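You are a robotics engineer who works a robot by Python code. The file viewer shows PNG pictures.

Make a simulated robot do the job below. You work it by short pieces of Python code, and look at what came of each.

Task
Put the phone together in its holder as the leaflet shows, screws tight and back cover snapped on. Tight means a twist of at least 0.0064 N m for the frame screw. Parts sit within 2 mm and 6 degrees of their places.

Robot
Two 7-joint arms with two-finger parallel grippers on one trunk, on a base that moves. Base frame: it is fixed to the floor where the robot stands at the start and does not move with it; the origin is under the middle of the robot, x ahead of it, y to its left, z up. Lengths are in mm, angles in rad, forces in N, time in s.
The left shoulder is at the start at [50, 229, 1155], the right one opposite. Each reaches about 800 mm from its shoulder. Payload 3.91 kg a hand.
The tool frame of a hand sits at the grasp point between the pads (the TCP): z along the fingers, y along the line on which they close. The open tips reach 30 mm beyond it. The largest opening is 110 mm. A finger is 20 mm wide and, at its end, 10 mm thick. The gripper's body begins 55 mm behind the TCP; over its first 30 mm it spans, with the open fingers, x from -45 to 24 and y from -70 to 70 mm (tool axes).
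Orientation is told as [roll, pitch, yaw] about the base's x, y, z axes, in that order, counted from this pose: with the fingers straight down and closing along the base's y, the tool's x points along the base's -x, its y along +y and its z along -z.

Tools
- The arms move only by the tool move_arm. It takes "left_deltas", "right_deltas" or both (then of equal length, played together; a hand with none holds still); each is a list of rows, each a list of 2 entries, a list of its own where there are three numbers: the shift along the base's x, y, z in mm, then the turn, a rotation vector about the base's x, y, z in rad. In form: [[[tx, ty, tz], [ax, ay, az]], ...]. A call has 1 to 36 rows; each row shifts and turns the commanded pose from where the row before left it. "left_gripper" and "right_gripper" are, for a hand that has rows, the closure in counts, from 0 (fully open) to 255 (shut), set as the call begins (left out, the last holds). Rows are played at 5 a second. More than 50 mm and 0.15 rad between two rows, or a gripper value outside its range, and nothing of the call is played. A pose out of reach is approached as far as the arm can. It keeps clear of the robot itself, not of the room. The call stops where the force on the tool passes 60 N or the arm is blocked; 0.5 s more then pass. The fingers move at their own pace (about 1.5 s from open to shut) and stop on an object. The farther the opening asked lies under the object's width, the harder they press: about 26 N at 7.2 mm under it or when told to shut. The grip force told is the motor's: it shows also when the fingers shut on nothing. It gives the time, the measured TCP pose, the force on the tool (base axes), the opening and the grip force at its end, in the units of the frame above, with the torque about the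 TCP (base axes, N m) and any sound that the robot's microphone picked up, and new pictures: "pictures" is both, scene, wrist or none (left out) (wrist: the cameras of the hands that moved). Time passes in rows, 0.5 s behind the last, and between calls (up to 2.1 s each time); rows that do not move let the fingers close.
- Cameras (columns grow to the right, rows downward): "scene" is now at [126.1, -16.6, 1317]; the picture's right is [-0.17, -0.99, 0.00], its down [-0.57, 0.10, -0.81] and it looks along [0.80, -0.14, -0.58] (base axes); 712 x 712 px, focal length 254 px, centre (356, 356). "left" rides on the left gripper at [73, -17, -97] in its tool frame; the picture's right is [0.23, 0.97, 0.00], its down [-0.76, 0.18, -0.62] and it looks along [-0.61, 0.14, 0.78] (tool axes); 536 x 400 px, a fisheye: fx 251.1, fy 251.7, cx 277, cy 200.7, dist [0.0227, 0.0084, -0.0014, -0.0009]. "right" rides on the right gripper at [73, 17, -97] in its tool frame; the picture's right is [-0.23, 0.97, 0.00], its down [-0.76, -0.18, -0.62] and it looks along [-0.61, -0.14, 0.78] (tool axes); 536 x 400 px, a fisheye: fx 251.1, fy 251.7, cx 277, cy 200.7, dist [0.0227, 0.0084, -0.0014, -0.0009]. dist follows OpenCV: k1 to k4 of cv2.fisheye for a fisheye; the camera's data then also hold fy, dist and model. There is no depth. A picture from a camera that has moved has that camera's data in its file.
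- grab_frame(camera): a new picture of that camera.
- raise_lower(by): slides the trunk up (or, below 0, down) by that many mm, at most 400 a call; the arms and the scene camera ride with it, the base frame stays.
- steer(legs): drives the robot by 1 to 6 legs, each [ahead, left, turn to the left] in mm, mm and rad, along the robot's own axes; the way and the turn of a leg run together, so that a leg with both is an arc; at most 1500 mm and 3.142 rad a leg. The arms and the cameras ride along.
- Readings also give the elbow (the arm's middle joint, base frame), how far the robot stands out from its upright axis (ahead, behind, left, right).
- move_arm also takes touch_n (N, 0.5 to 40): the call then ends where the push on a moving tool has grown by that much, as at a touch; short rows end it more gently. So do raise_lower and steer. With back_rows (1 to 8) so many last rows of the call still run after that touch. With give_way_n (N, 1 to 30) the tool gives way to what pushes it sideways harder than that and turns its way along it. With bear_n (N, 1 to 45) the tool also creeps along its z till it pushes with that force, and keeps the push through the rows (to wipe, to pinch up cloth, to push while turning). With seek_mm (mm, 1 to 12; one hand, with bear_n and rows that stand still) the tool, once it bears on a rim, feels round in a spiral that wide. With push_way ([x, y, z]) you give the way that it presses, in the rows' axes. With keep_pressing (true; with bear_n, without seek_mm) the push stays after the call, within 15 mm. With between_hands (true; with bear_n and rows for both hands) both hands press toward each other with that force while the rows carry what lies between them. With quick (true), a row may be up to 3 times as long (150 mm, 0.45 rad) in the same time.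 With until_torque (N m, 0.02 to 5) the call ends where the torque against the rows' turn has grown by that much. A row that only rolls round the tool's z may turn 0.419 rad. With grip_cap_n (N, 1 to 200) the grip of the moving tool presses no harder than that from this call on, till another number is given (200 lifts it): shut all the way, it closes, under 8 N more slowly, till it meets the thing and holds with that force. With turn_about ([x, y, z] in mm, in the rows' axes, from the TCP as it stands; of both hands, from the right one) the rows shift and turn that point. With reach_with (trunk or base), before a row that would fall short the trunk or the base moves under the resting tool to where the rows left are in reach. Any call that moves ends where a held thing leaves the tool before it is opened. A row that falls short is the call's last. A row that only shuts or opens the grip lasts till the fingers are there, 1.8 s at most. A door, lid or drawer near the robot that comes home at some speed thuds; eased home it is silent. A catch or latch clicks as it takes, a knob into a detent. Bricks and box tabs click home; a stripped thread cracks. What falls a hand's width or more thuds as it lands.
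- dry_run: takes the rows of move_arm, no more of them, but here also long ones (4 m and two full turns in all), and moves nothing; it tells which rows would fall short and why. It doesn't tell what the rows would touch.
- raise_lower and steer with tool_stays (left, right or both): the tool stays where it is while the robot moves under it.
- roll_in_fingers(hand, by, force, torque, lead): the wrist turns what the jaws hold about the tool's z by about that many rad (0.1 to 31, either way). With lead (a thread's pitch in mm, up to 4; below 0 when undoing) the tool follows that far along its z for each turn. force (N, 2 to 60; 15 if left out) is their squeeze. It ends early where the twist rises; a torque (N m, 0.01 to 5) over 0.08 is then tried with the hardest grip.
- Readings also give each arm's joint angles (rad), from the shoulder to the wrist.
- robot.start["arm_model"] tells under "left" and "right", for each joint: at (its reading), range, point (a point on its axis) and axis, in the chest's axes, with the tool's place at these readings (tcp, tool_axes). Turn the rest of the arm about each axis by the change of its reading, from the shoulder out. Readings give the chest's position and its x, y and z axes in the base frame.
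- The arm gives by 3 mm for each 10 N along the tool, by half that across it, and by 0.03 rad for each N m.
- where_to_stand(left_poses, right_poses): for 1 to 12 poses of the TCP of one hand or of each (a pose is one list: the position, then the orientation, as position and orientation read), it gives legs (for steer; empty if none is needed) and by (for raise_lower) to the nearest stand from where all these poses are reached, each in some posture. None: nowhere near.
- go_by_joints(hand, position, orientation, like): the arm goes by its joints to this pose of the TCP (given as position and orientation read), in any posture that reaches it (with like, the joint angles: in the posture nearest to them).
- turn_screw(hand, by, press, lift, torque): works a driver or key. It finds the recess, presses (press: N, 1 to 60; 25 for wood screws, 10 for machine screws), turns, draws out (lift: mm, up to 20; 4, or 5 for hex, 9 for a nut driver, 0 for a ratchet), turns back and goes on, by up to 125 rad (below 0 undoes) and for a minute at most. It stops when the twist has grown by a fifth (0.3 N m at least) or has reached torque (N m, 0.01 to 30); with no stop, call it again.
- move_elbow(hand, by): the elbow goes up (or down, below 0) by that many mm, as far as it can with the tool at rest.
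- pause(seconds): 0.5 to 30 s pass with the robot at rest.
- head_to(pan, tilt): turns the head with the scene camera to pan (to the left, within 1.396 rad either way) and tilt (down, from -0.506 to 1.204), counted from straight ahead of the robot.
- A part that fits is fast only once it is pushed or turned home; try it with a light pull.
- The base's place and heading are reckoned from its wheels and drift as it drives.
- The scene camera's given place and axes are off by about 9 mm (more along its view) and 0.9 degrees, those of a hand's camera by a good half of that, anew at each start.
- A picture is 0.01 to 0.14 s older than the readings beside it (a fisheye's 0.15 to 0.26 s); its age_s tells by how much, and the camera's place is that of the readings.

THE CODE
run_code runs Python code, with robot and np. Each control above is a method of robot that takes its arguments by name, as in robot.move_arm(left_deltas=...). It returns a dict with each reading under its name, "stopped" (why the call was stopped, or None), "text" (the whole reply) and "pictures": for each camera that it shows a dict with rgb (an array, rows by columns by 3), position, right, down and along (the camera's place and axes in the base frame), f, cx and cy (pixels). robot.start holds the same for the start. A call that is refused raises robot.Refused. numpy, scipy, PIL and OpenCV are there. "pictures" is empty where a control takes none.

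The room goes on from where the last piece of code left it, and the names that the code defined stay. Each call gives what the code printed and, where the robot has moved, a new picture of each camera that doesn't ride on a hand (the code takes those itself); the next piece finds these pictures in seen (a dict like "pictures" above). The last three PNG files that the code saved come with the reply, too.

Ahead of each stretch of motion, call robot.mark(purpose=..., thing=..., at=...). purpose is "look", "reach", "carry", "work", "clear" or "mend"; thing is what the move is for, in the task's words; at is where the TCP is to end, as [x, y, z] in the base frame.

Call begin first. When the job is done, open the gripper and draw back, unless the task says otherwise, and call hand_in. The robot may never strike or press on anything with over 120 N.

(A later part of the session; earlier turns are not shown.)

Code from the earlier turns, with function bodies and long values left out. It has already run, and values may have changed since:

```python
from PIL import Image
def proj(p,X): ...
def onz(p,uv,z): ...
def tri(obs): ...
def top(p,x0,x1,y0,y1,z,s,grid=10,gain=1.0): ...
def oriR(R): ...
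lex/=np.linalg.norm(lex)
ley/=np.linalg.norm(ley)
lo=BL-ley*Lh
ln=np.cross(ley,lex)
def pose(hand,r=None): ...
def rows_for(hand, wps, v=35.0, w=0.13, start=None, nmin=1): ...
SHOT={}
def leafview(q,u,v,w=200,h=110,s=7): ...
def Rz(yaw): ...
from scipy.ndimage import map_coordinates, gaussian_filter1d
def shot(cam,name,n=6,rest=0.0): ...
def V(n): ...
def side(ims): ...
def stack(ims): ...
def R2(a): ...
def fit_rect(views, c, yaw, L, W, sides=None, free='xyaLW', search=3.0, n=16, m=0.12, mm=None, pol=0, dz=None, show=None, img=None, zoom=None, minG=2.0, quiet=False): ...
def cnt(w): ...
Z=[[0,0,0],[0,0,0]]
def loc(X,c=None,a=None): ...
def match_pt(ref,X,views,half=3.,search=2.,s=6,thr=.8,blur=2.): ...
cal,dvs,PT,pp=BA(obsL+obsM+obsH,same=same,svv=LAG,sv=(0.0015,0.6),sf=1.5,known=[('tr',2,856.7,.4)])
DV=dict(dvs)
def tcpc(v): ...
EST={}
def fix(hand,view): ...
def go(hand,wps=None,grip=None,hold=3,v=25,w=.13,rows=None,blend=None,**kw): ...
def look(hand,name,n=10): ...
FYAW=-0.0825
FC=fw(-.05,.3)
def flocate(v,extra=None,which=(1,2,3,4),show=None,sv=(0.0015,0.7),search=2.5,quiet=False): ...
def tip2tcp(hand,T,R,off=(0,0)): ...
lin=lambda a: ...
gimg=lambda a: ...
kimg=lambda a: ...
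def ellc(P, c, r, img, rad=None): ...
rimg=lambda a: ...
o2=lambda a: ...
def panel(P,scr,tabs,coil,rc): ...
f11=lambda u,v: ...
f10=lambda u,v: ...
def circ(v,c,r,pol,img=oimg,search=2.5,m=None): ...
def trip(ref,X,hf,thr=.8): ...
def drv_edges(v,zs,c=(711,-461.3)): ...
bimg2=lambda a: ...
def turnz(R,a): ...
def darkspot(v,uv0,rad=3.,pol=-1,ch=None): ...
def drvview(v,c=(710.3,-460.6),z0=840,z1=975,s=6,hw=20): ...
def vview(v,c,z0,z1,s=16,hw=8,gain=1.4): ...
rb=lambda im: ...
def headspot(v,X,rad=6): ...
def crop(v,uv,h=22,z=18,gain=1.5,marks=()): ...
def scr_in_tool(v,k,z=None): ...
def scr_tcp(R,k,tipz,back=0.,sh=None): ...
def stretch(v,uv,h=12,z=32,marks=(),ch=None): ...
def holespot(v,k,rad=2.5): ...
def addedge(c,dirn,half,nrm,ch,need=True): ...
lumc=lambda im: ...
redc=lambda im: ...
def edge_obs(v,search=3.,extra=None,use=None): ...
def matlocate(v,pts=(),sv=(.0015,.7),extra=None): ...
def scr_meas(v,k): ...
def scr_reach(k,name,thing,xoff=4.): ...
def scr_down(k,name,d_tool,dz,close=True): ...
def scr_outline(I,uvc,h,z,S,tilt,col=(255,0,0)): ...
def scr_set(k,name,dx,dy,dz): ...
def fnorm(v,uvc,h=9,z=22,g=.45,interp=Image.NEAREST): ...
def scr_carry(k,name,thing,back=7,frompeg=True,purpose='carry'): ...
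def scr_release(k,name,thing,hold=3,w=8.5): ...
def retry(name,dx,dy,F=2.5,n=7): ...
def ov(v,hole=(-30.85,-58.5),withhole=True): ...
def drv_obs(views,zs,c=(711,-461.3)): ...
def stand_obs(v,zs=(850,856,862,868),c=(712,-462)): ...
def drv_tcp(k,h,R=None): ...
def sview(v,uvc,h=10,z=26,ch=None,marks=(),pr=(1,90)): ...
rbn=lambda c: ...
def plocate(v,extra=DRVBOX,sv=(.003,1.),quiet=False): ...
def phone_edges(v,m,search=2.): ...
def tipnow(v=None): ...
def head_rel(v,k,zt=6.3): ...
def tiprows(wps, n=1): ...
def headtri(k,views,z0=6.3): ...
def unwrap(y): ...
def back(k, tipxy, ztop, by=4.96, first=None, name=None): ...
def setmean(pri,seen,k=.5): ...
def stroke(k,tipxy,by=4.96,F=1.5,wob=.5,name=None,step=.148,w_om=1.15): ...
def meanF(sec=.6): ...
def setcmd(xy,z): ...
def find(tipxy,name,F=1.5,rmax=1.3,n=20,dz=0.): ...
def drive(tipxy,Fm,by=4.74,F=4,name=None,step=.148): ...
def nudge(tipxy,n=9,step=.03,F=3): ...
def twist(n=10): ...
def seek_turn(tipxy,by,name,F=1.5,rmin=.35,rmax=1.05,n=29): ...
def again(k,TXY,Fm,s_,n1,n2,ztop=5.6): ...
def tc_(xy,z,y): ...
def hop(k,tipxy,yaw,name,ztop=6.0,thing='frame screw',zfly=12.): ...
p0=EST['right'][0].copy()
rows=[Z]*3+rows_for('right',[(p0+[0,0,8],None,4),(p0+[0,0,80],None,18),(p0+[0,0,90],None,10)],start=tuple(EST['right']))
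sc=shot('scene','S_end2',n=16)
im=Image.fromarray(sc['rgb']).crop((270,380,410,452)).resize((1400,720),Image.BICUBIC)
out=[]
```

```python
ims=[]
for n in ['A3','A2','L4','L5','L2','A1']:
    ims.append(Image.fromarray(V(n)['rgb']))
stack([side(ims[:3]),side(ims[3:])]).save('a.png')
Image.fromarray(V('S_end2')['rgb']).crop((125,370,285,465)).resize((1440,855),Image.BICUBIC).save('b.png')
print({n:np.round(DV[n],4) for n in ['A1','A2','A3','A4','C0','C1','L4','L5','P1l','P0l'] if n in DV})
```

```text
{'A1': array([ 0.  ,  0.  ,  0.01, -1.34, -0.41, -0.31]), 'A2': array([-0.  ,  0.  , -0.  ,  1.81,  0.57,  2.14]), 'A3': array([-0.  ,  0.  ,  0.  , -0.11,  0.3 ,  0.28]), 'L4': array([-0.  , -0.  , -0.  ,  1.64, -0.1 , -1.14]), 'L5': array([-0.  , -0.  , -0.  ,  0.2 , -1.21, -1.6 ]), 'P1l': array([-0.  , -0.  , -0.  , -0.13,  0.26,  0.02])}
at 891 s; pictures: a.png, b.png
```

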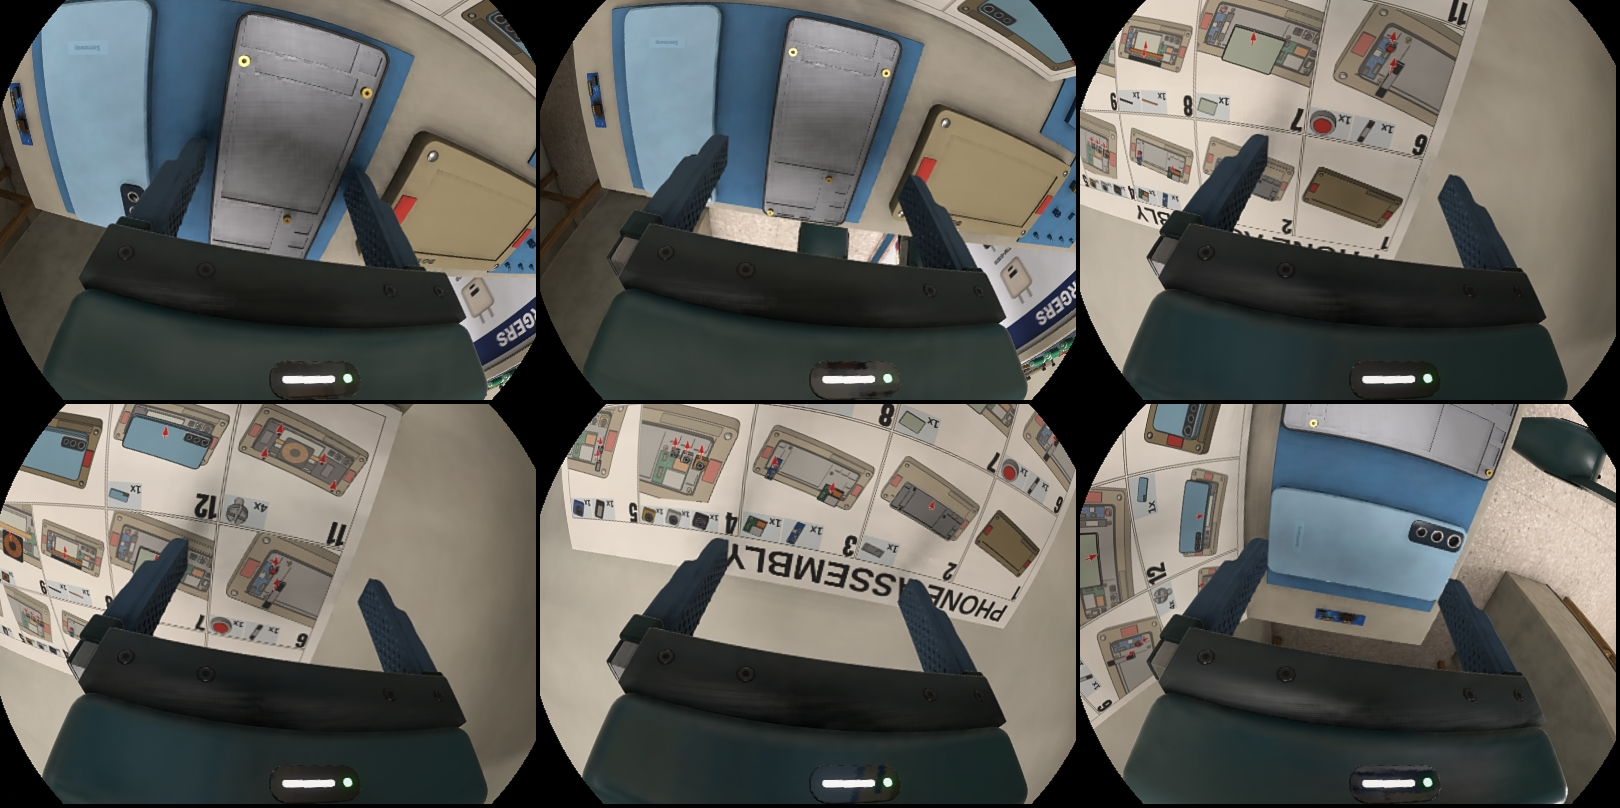

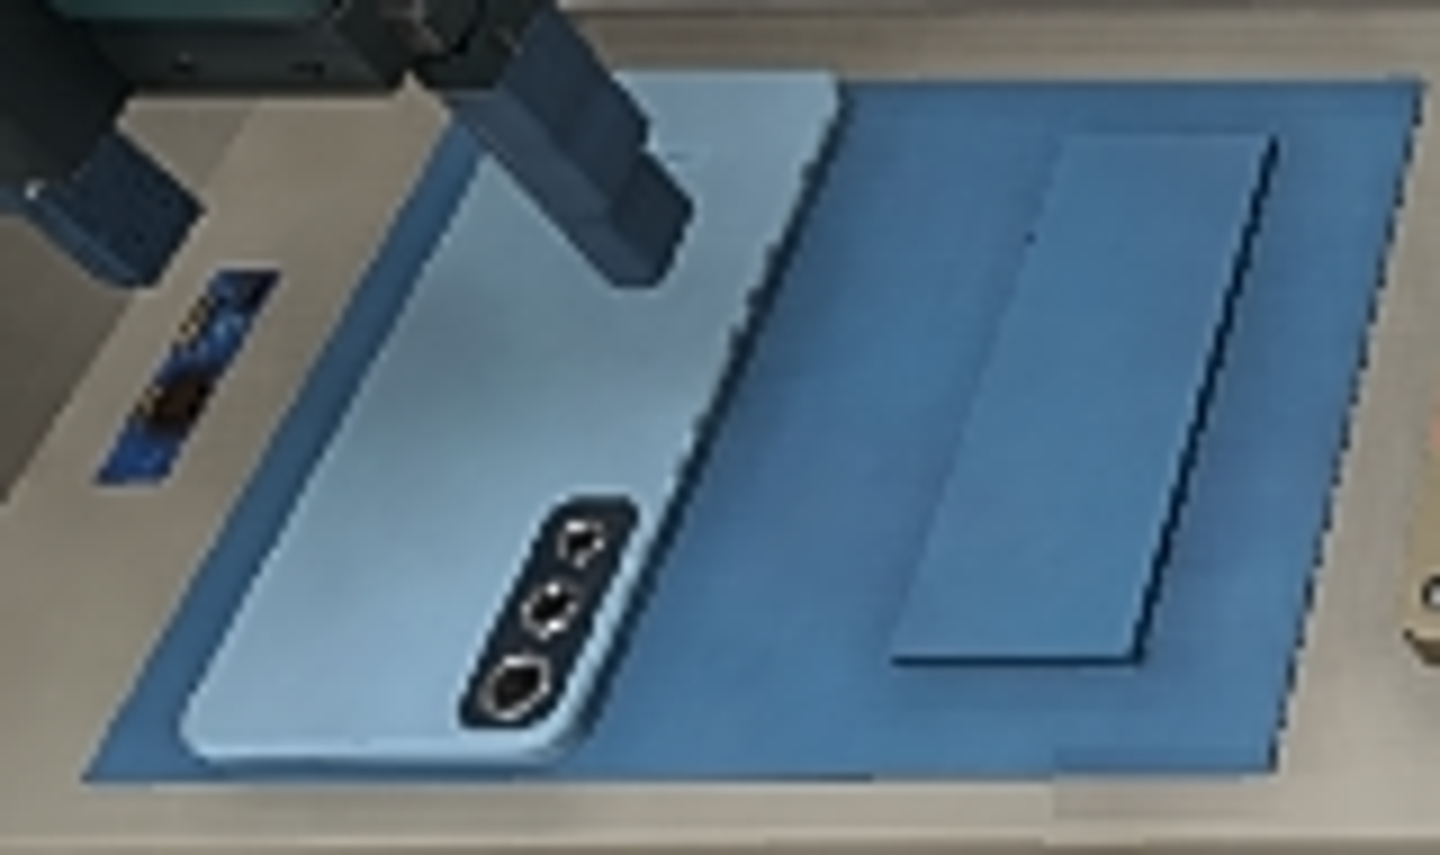

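```python
def zoom(n,box,z,gain=1.):
    im=V(n)['rgb']; c=np.clip(255*(im/255.)**(1/gain),0,255).astype(np.uint8)
    return Image.fromarray(c).crop(box).resize(((box[2]-box[0])*z,(box[3]-box[1])*z),Image.BICUBIC)
side([zoom('A3',(110,0,180,120),8),zoom('A2',(140,0,210,120),8)]).save('a.png')
stack([zoom('A1',(180,70,400,140),7),zoom('L5',(100,0,240,75),10)]).save('b.png')
zoom('C2',(235,0,375,80),11).save('c.png')
```

```text
at 891 s; pictures: a.png, b.png, c.png
```

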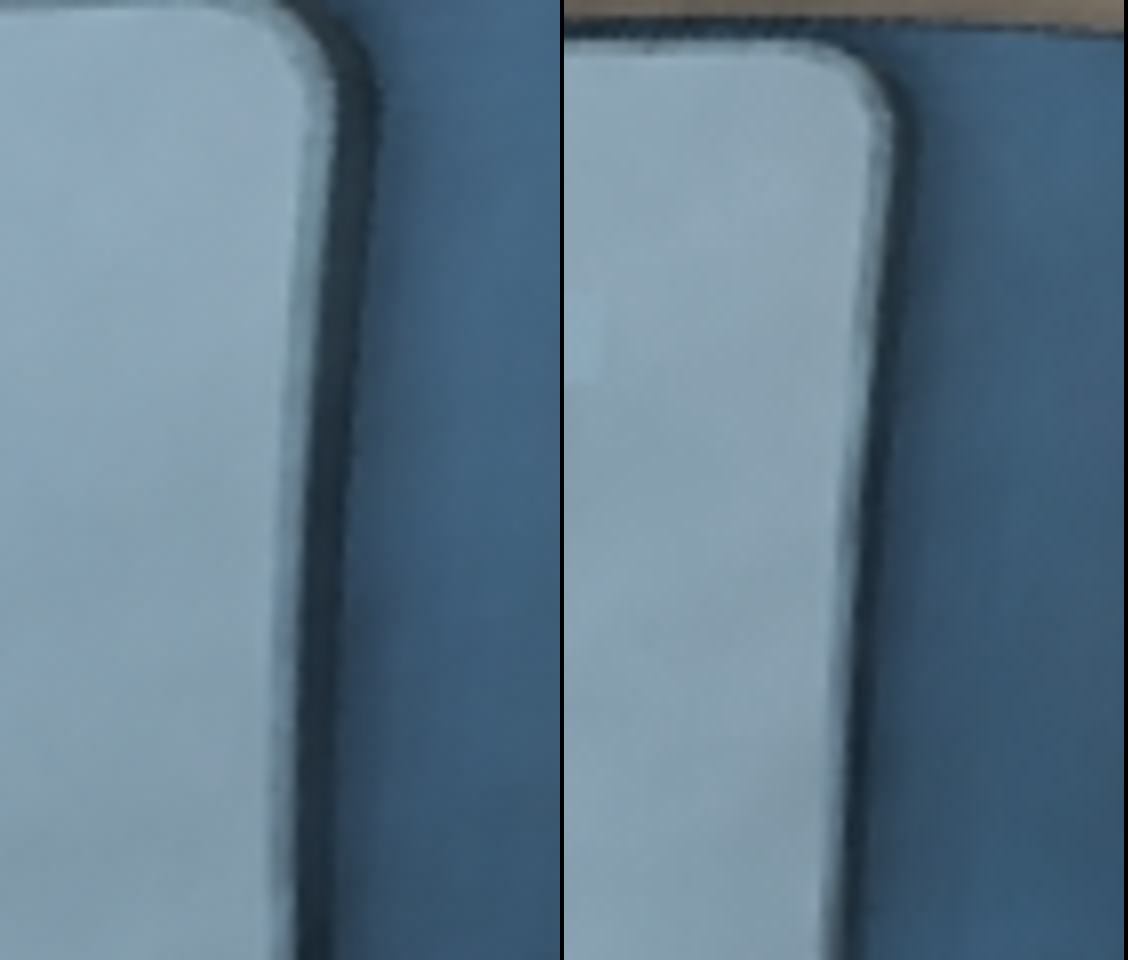

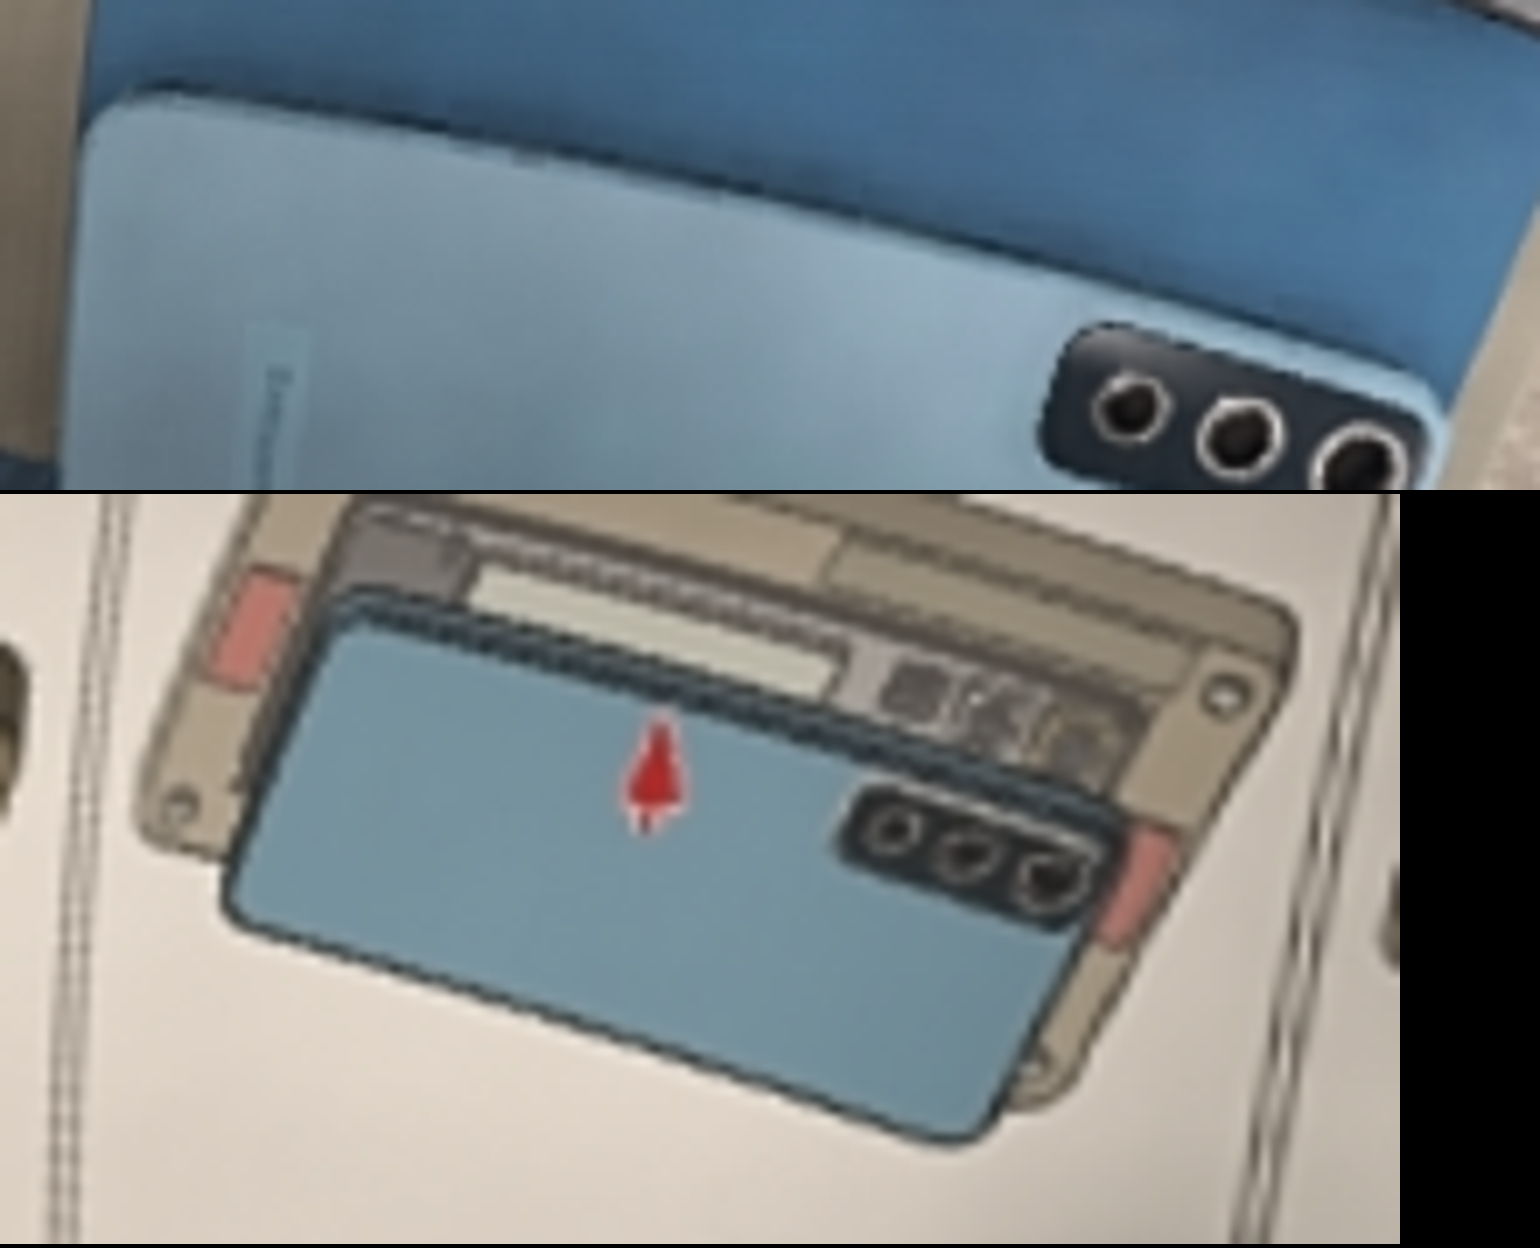

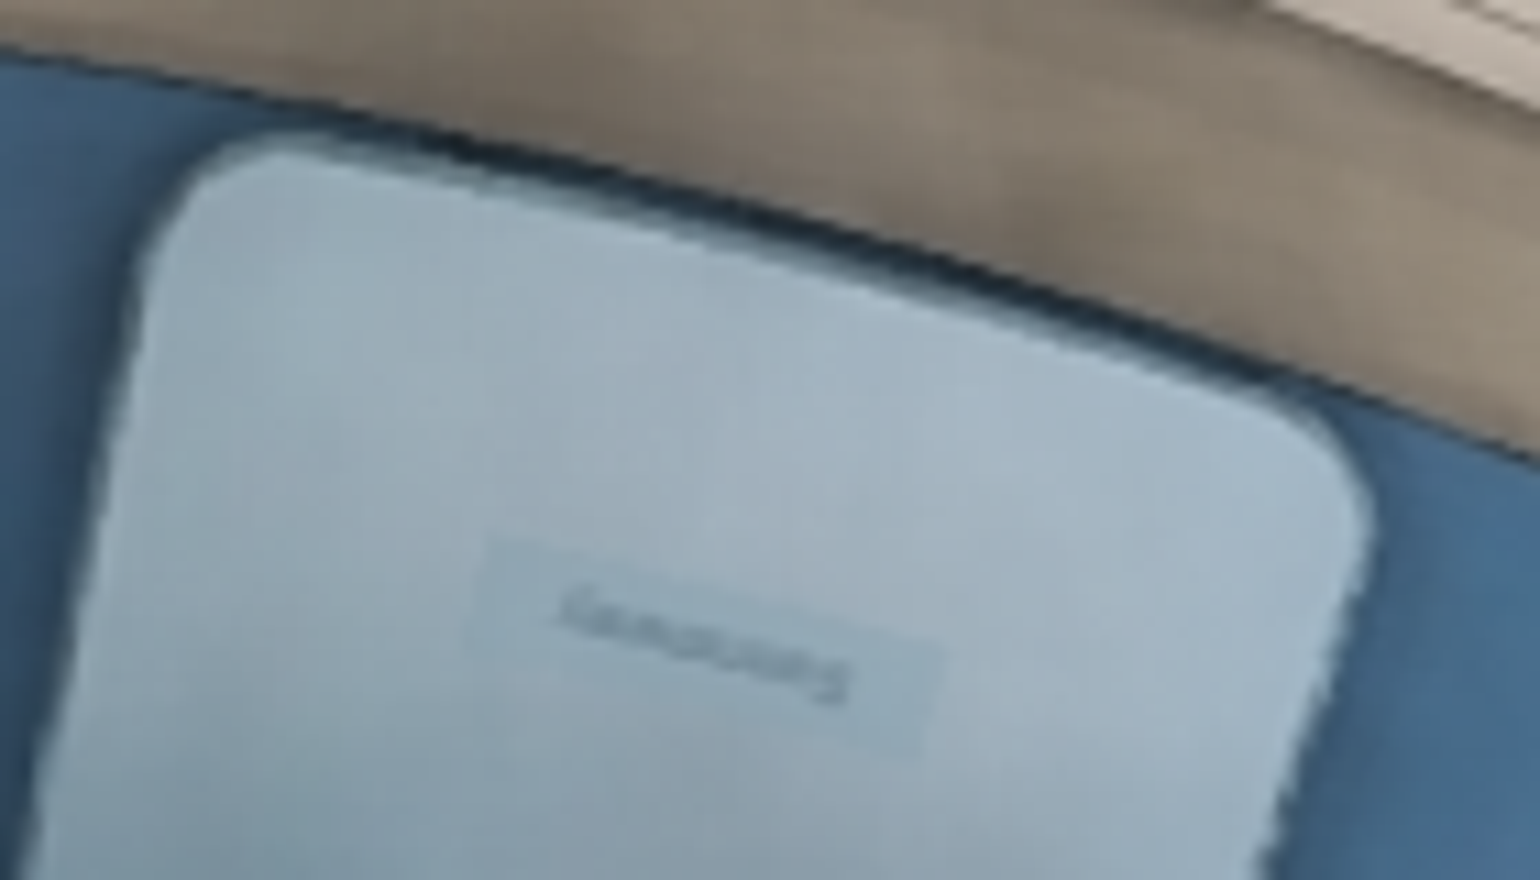

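```python
o=flocate('C2',None,(),sv=(.0015,.7)); 
sd={'C2':['+x','+y','-x','-y'],'A1':['+x','+y','-x','-y'],'A2':['+y','-y','+x'],'A3':['+y','-y']}
lum=lambda im: im[...,0].astype(np.float32)
for vs in (['C2','A1','A2','A3'],):
    xc=fit_rect(vs,(652,205,854),-.087,164,76,sides=sd,free='xyzaLW',search=6,n=24,mm=14,img=lum,show='a.png',zoom=2.2)
    xc=fit_rect(vs,xc[:3],*xc[3:],sides=sd,free='xyzaLW',search=3,n=24,mm=14,img=lum,show='a.png',zoom=2.2)
for n in ['C2','A1']:
    fit_rect([n],xc[:3],*xc[3:],sides=sd,free='xyaLW',search=3,n=24,mm=14,img=lum)
```

```text
['H1', 'H3', 'H4', 'tr', 'tx1', 'tx2', 'Tl1', 'Tl3', 'Tl2', 'Tl4']
C2 dv [ 0.19  0.01 -0.68] [ 0.49 -0.07  0.04] pt res [0.17 1.13 0.13 0.25 0.12 0.33 0.19 0.3  0.25 0.22] edge rms 0.00 tcp [650.42 204.73 935.42]
rect c [649.64 204.63 851.35] yaw -0.0863 L 170.01 W 79.21 med res 0.33 [('C2', '+x', 24), ('C2', '+y', 24), ('C2', '-x', 24), ('C2', '-y', 24), ('A1', '+x', 24), ('A1', '+y', 24), ('A1', '-x', 19), ('A1', '-y', 24), ('A2', '+y', 9), ('A2', '-y', 4), ('A3', '+y', 24), ('A3', '-y', 17)]
rect c [649.41 204.68 851.28] yaw -0.0861 L 170.53 W 79.22 med res 0.29 [('C2', '+x', 24), ('C2', '+y', 24), ('C2', '-x', 24), ('C2', '-y', 24), ('A1', '+x', 24), ('A1', '+y', 24), ('A1', '-x', 5), ('A1', '-y', 24), ('A2', '+y', 8), ('A2', '-y', 4), ('A3', '+y', 24), ('A3', '-y', 17)]
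rect c [649.7  204.68 851.28] yaw -0.0833 L 171.35 W 78.71 med res 0.18 [('C2', '+x', 23), ('C2', '+y', 24), ('C2', '-x', 24), ('C2', '-y', 24)]
rect c [648.18 204.76 851.28] yaw -0.0859 L 172.59 W 79.26 med res 0.09 [('A1', '+x', 24), ('A1', '+y', 24), ('A1', '-x', 11), ('A1', '-y', 24)]
at 891 s; pictures: a.png
```

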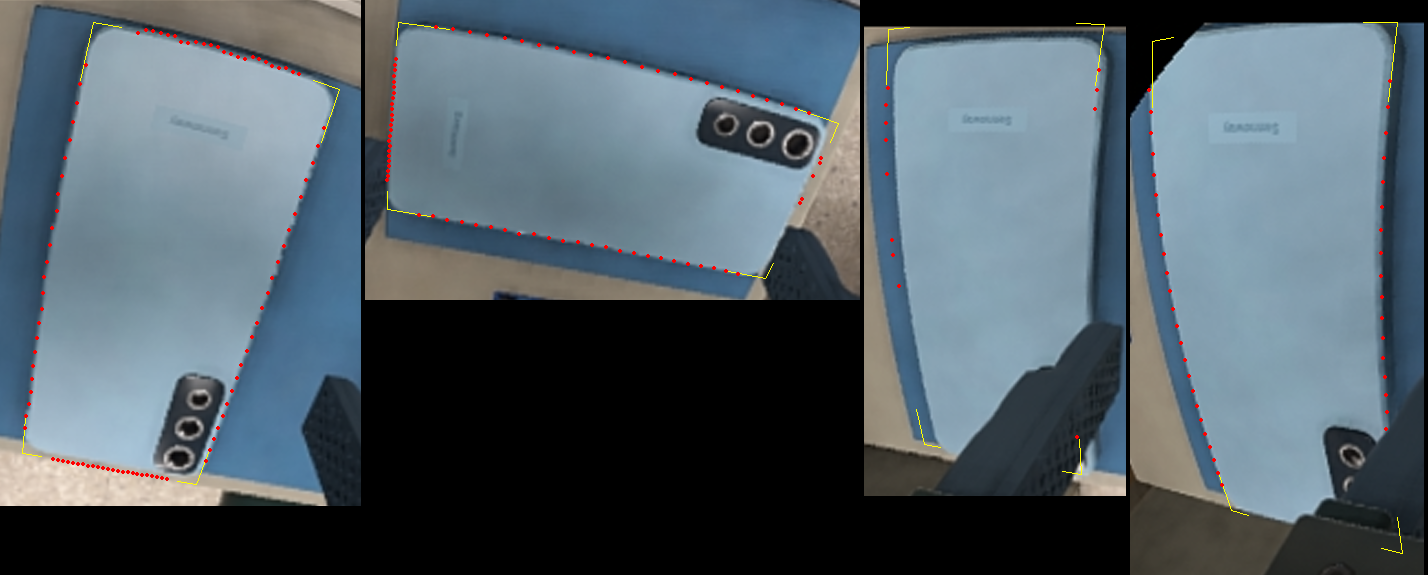

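```python
def cvr(im):
    im=im.astype(np.float32); return np.minimum(im[...,1]*1.0,(im[...,2]-im[...,0])*3+95+0*im[...,1])
sd={'C2':['+x','+y','-x','-y'],'A1':['+x','+y','-x','-y'],'A3':['+y','-y']}
xc=fit_rect(['C2','A1','A3'],(650.5,204.7,852),-.086,167,78.5,sides=sd,free='xyzaLW',search=3.5,n=24,mm=14,img=cvr,show='a.png',zoom=2.8)
for n in ['C2','A1']:
    fit_rect([n],xc[:3],*xc[3:],sides=sd,free='xyaLW',search=3,n=24,mm=14,img=cvr)
```

```text
rect c [650.85 204.63 851.12] yaw -0.0854 L 168.31 W 79.27 med res 0.29 [('C2', '+x', 24), ('C2', '+y', 24), ('C2', '-x', 24), ('C2', '-y', 24), ('A1', '+x', 24), ('A1', '+y', 24), ('A1', '-x', 24), ('A1', '-y', 24), ('A3', '+y', 24), ('A3', '-y', 17)]
rect c [651.2  204.52 851.12] yaw -0.0845 L 168.58 W 78.69 med res 0.12 [('C2', '+x', 24), ('C2', '+y', 24), ('C2', '-x', 24), ('C2', '-y', 24)]
rect c [650.61 204.6  851.12] yaw -0.0856 L 168.13 W 79.24 med res 0.10 [('A1', '+x', 24), ('A1', '+y', 24), ('A1', '-x', 24), ('A1', '-y', 24)]
at 891 s; pictures: a.png
```

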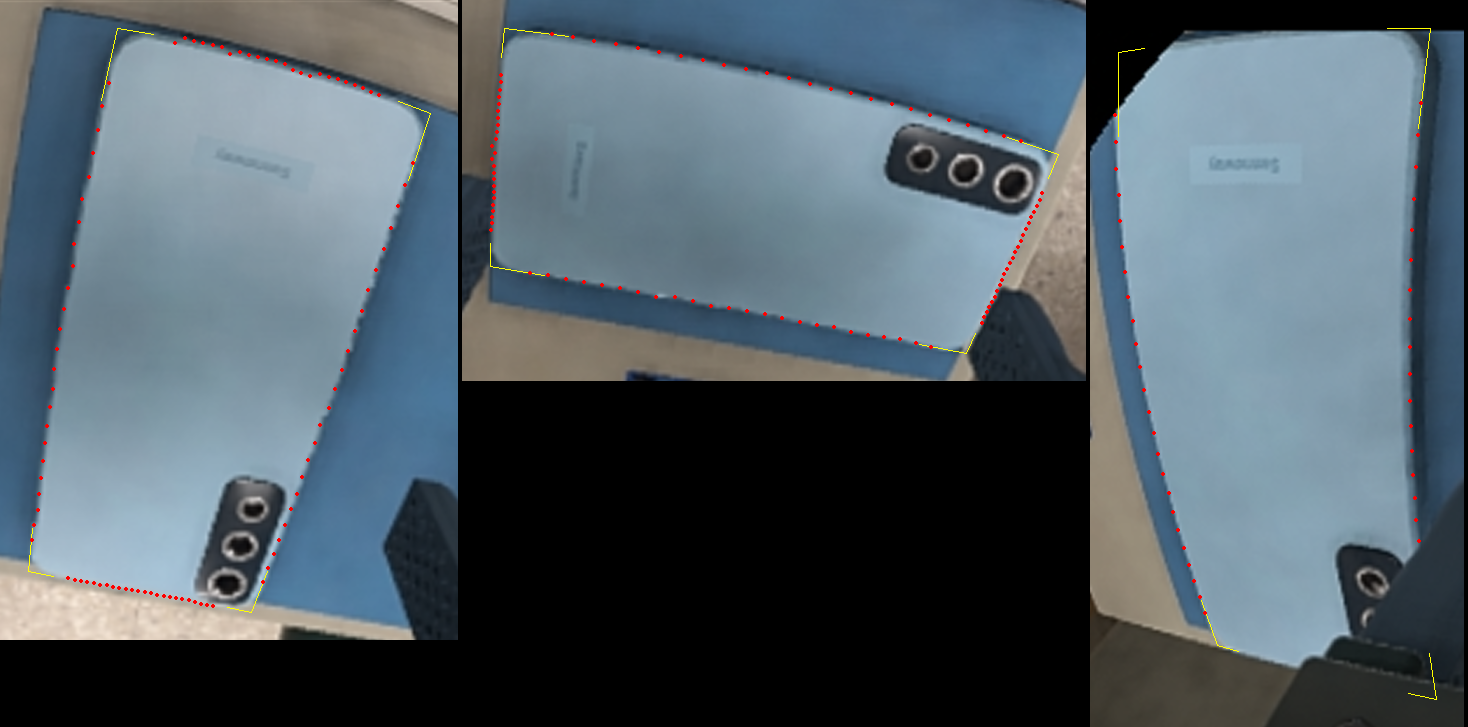

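```python
c0=xc[:3].copy(); Rcv=R2(xc[3])
side([top(V(n),555,745,150,260,852,5) for n in ('C2','A1','A3')]).save('a.png')
Xl=onz(V('C2'),np.array([299.,58.5]),852.); print(Xl)
for X0,hf in ((Xl,9.),(onz(V('C2'),np.array([299.,182.]),853.),5.5),(onz(V('C2'),np.array([294.,195.]),853.),6)):
    q=match_pt('C2',X0,['A1','A3','A4','P1l','P0l'],half=hf,search=4,s=5,thr=.5,blur=3)
    print([n for n,_ in q])
    for sub in (['C2','A1'],['C2','A3'],['A1','A3'],['C2','A1','A3']):
        ob=[(V(n),uv) for n,uv in q if n in sub]
        if len(ob)==len(sub): print(sub,tri(ob))
```

```text
[708.78 199.49 852.  ]
['C2', 'A3', 'A4', 'P1l']
['C2', 'A3'] (array([708.74, 199.59, 853.01]), [0.2, 0.2])
['C2', 'A3', 'A4', 'P1l']
['C2', 'A3'] (array([608.43, 180.94, 854.57]), [0.0, 0.0])
['C2', 'A1', 'A4', 'P1l']
['C2', 'A1'] (array([593.69, 182.64, 854.21]), [0.1, 0.1])
at 891 s; pictures: a.png
```

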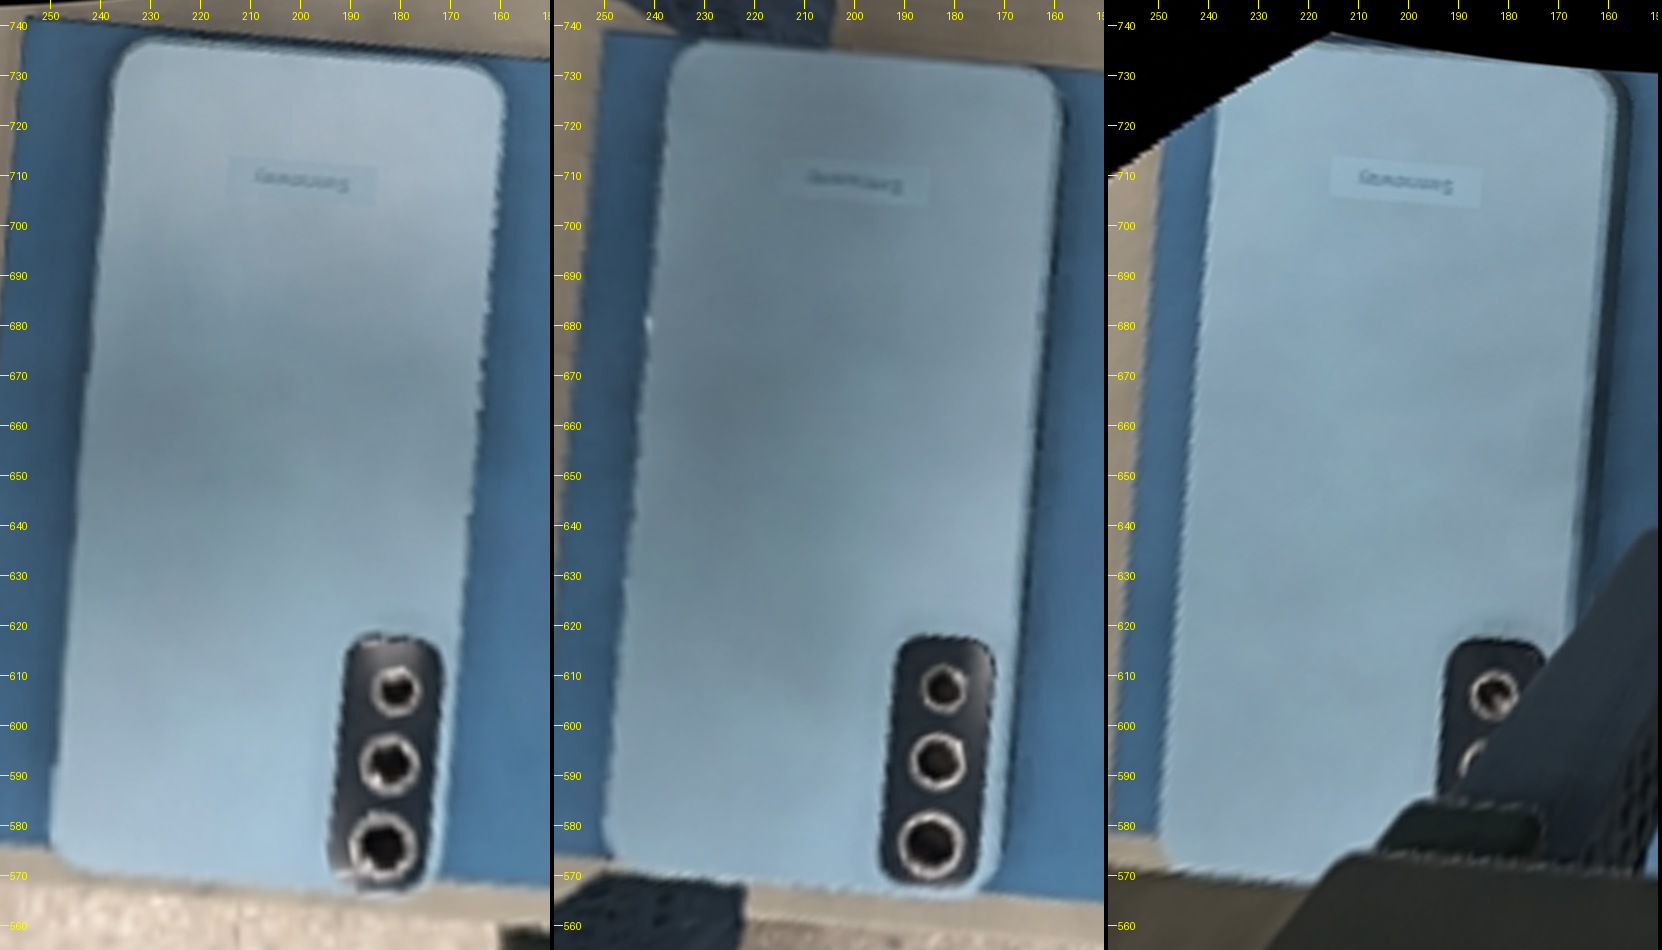

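```python
xc=fit_rect(['C2','A1'],(651,204.6,852),-.085,167.4,78.8,sides=sd,free='xyaLW',search=3.,n=24,mm=14,img=cvr)
Rcv=R2(xc[3]); cc=xc[:3].copy()
v=V('A3'); 
for xl in (60,40,20):
    zs=np.arange(856,838,-.5); pr=[]
    for z in zs:
        X=np.array([cc+Rcv@np.array([xl+dx,-xc[5]/2,z-852]) for dx in np.linspace(-8,8,17)]); uv=proj(v,X)
        pr.append([map_coordinates(v['rgb'][...,c].astype(float),[uv[:,1],uv[:,0]],order=1).mean() for c in range(3)])
    pr=np.array(pr); print(xl,' '.join('%.1f:%d'%(z,p) for z,p in zip(zs,pr[:,2])))
print([ (k,globals()[k]) for k in ('ZM','ZT','zt','ZMAT','MATZ','zm') if k in globals()])
print({k:np.round(loc(PT[k],FC,FYAW),2) for k in PT if k[0] in 'HTt'})
```

```text
rect c [651.07 204.4  852.  ] yaw -0.0853 L 167.62 W 78.67 med res 0.40 [('C2', '+x', 24), ('C2', '+y', 24), ('C2', '-x', 24), ('C2', '-y', 24), ('A1', '+x', 24), ('A1', '+y', 24), ('A1', '-x', 24), ('A1', '-y', 24)]
60 856.0:179 855.5:176 855.0:168 854.5:160 854.0:153 853.5:151 853.0:149 852.5:146 852.0:140 851.5:130 851.0:115 850.5:98 850.0:83 849.5:72 849.0:68 848.5:66 848.0:65 847.5:64 847.0:63 846.5:63 846.0:62 845.5:62 845.0:62 844.5:65 844.0:71 843.5:79 843.0:85 842.5:89 842.0:91 841.5:93 841.0:94 840.5:95 840.0:97 839.5:98 839.0:100 838.5:102
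40 856.0:173 855.5:170 855.0:165 854.5:157 854.0:151 853.5:146 853.0:143 852.5:139 852.0:133 851.5:123 851.0:109 850.5:93 850.0:77 849.5:68 849.0:62 848.5:60 848.0:59 847.5:59 847.0:59 846.5:59 846.0:58 845.5:58 845.0:59 844.5:62 844.0:68 843.5:74 843.0:79 842.5:83 842.0:86 841.5:88 841.0:89 840.5:90 840.0:91 839.5:93 839.0:94 838.5:95
20 856.0:168 855.5:163 855.0:159 854.5:152 854.0:145 853.5:138 853.0:135 852.5:132 852.0:125 851.5:116 851.0:106 850.5:91 850.0:76 849.5:63 849.0:61 848.5:58 848.0:56 847.5:57 847.0:57 846.5:57 846.0:57 845.5:57 845.0:59 844.5:62 844.0:65 843.5:69 843.0:74 842.5:78 842.0:80 841.5:82 841.0:83 840.5:85 840.0:86 839.5:87 839.0:89 838.5:90
[('zt', np.float64(902.75))]
{'H1': array([46.03, 92.94, -1.63]), 'H2': array([ 45.97, -92.71,  -1.8 ]), 'H3': array([-45.82, -92.7 ,  -1.59]), 'H4': array([-45.75,  93.02,  -1.66]), 'Tl1': array([13.92, 98.86, -0.93]), 'Tl2': array([13.94, 86.13, -0.92]), 'Tl3': array([-13.73,  98.87,  -0.95]), 'Tl4': array([-13.74,  86.11,  -0.97]), 'Tr1': array([ 13.92, -85.89,  -0.97]), 'Tr2': array([-13.72, -85.84,  -1.  ]), 'Tr3': array([-13.7 , -98.67,  -0.83]), 'Tr4': array([ 13.89, -98.68,  -0.86]), 't1': array([-87.05, 416.82, -16.71]), 'tr': array([-47.2 ,  77.23,  -2.05]), 'tx1': array([-47.85,  60.87,  -2.13]), 'tx2': array([-47.62,  23.9 ,  -1.99])}
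at 891 s; pictures: none, as the robot has not moved
```

```python
fix('left','C2')
RC=Rz(np.pi-.0853); tg=tip2tcp('left',(651.0,204.55,846.8),RC)
robot.mark(purpose='reach',thing='back cover',at=list(map(float,tg)))
print(EST['left'][0],tg)
r=go('left',[(tg+[0,0,40],RC,10),(tg+[0,0,10],RC,12),(tg+[0,0,3],RC,4),(tg,RC,2.)],hold=2,blend=0)
look('left','C3',n=12); o=flocate('C3',None,(),sv=(.0015,.7))
x3=fit_rect(['C3'],(651,204.6,851.1),-.0853,168.3,79.2,sides=['+x','+y','-y'],free='xya',search=3.,n=24,mm=14,img=cvr,show='a.png',zoom=3)
print('tcp',tcpc('C3')[0],oriR(tcpc('C3')[1]))
```

```text
[650.42 204.73 935.42] [650.56 204.49 876.8 ]
t=893.4 left pos [649.8, 206.4, 876.1] ori [0.0, 0.0, 3.056] F [0.3, 0.3, -0.8] w 91.5 g 0.1 stopped: None
    ["left joints allow a turn about the tool's z of: [3.665, -2.094]"]
    est [650.56 204.49 876.8 ] [   0.      0.   3056.29] M [-0.03, -0.02, 0.01]
['H1', 'H4', 'tr', 'tx1', 'tx2', 'Tl1', 'Tl3', 'Tl2', 'Tl4']
C3 dv [-0.34 -0.61  0.17] [-0.3   0.14  0.55] pt res [0.32 0.1  0.28 0.12 0.35 0.19 0.64 0.53 0.5 ] edge rms 0.00 tcp [650.02 204.79 876.48]
rect c [651.32 204.21 851.1 ] yaw -0.0836 L 168.30 W 79.20 med res 0.19 [('C3', '+x', 24), ('C3', '+y', 24), ('C3', '-y', 24)]
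tcp [650.02 204.79 876.48] [-0.   -0.    3.06]
at 893 s; pictures: scene, a.png
```

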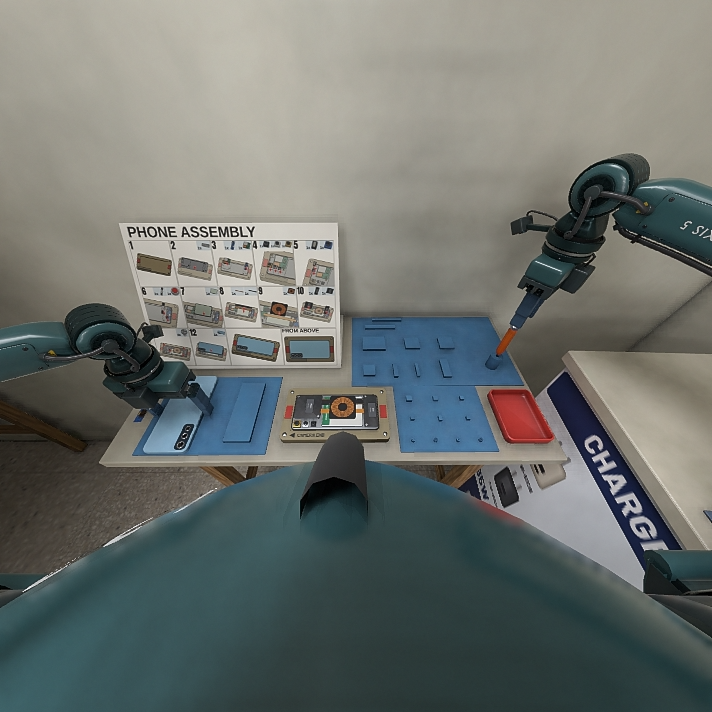

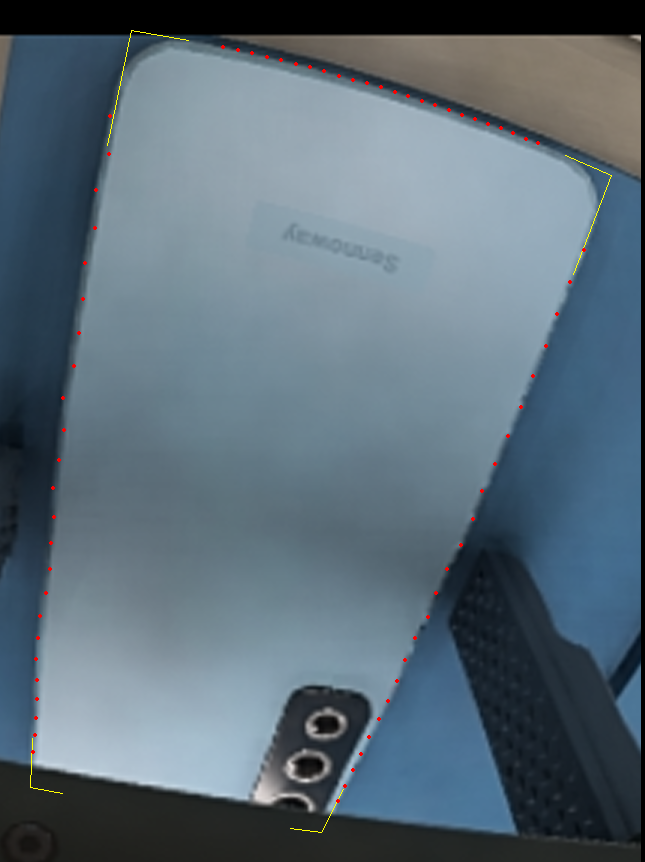

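```python
sd['C3']=['+x','+y','-y']
xc=fit_rect(['C2','C3','A1','A3'],(651,204.5,851.1),-.085,168.3,79.2,sides=sd,free='xyzaLW',search=3.,n=24,mm=14,img=cvr)
xc2=fit_rect(['C2','C3'],(651,204.5,851.1),-.085,168.3,79.2,sides=sd,free='xyzaLW',search=3.,n=24,mm=14,img=cvr)
fix('left','C3')
r=go('left',rows=[Z]*5,grip=cnt(79.0-5.5),hold=0)
look('left','C4',n=12); o=flocate('C4',None,(),sv=(.0015,.7))
Image.fromarray(V('C4')['rgb']).resize((1340,1000),Image.BICUBIC).save('a.png')
```

```text
rect c [651.11 204.45 851.31] yaw -0.0852 L 168.61 W 79.08 med res 0.26 [('C2', '+x', 24), ('C2', '+y', 24), ('C2', '-x', 24), ('C2', '-y', 24), ('C3', '+x', 24), ('C3', '+y', 23), ('C3', '-y', 23), ('A1', '+x', 24), ('A1', '+y', 24), ('A1', '-x', 24), ('A1', '-y', 24), ('A3', '+y', 24), ('A3', '-y', 17)]
rect c [651.98 204.56 853.17] yaw -0.0839 L 166.66 W 77.69 med res 0.16 [('C2', '+x', 24), ('C2', '+y', 24), ('C2', '-x', 24), ('C2', '-y', 24), ('C3', '+x', 24), ('C3', '+y', 24), ('C3', '-y', 23)]
t=894.8 left pos [649.8, 206.4, 876.1] ori [0.001, 0.0, 3.056] F [0.1, -0.5, -0.4] w 79.0 g 19.9 stopped: None
    ["left joints allow a turn about the tool's z of: [3.665, -2.094]"]
    est [650.02 204.79 876.48] [  -0.28   -0.42 3055.78] M [-0.01, -0.03, 0.0]
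['H1', 'H4', 'tr', 'tx1', 'tx2', 'Tl1', 'Tl3', 'Tl2', 'Tl4']
C4 dv [-0.21  0.22 -0.11] [ 0.1  -0.05  0.06] pt res [0.21 0.09 0.31 0.08 0.43 0.2  0.41 0.5  0.38] edge rms 0.00 tcp [650.02 204.66 876.42]
at 895 s; pictures: scene, a.png
```

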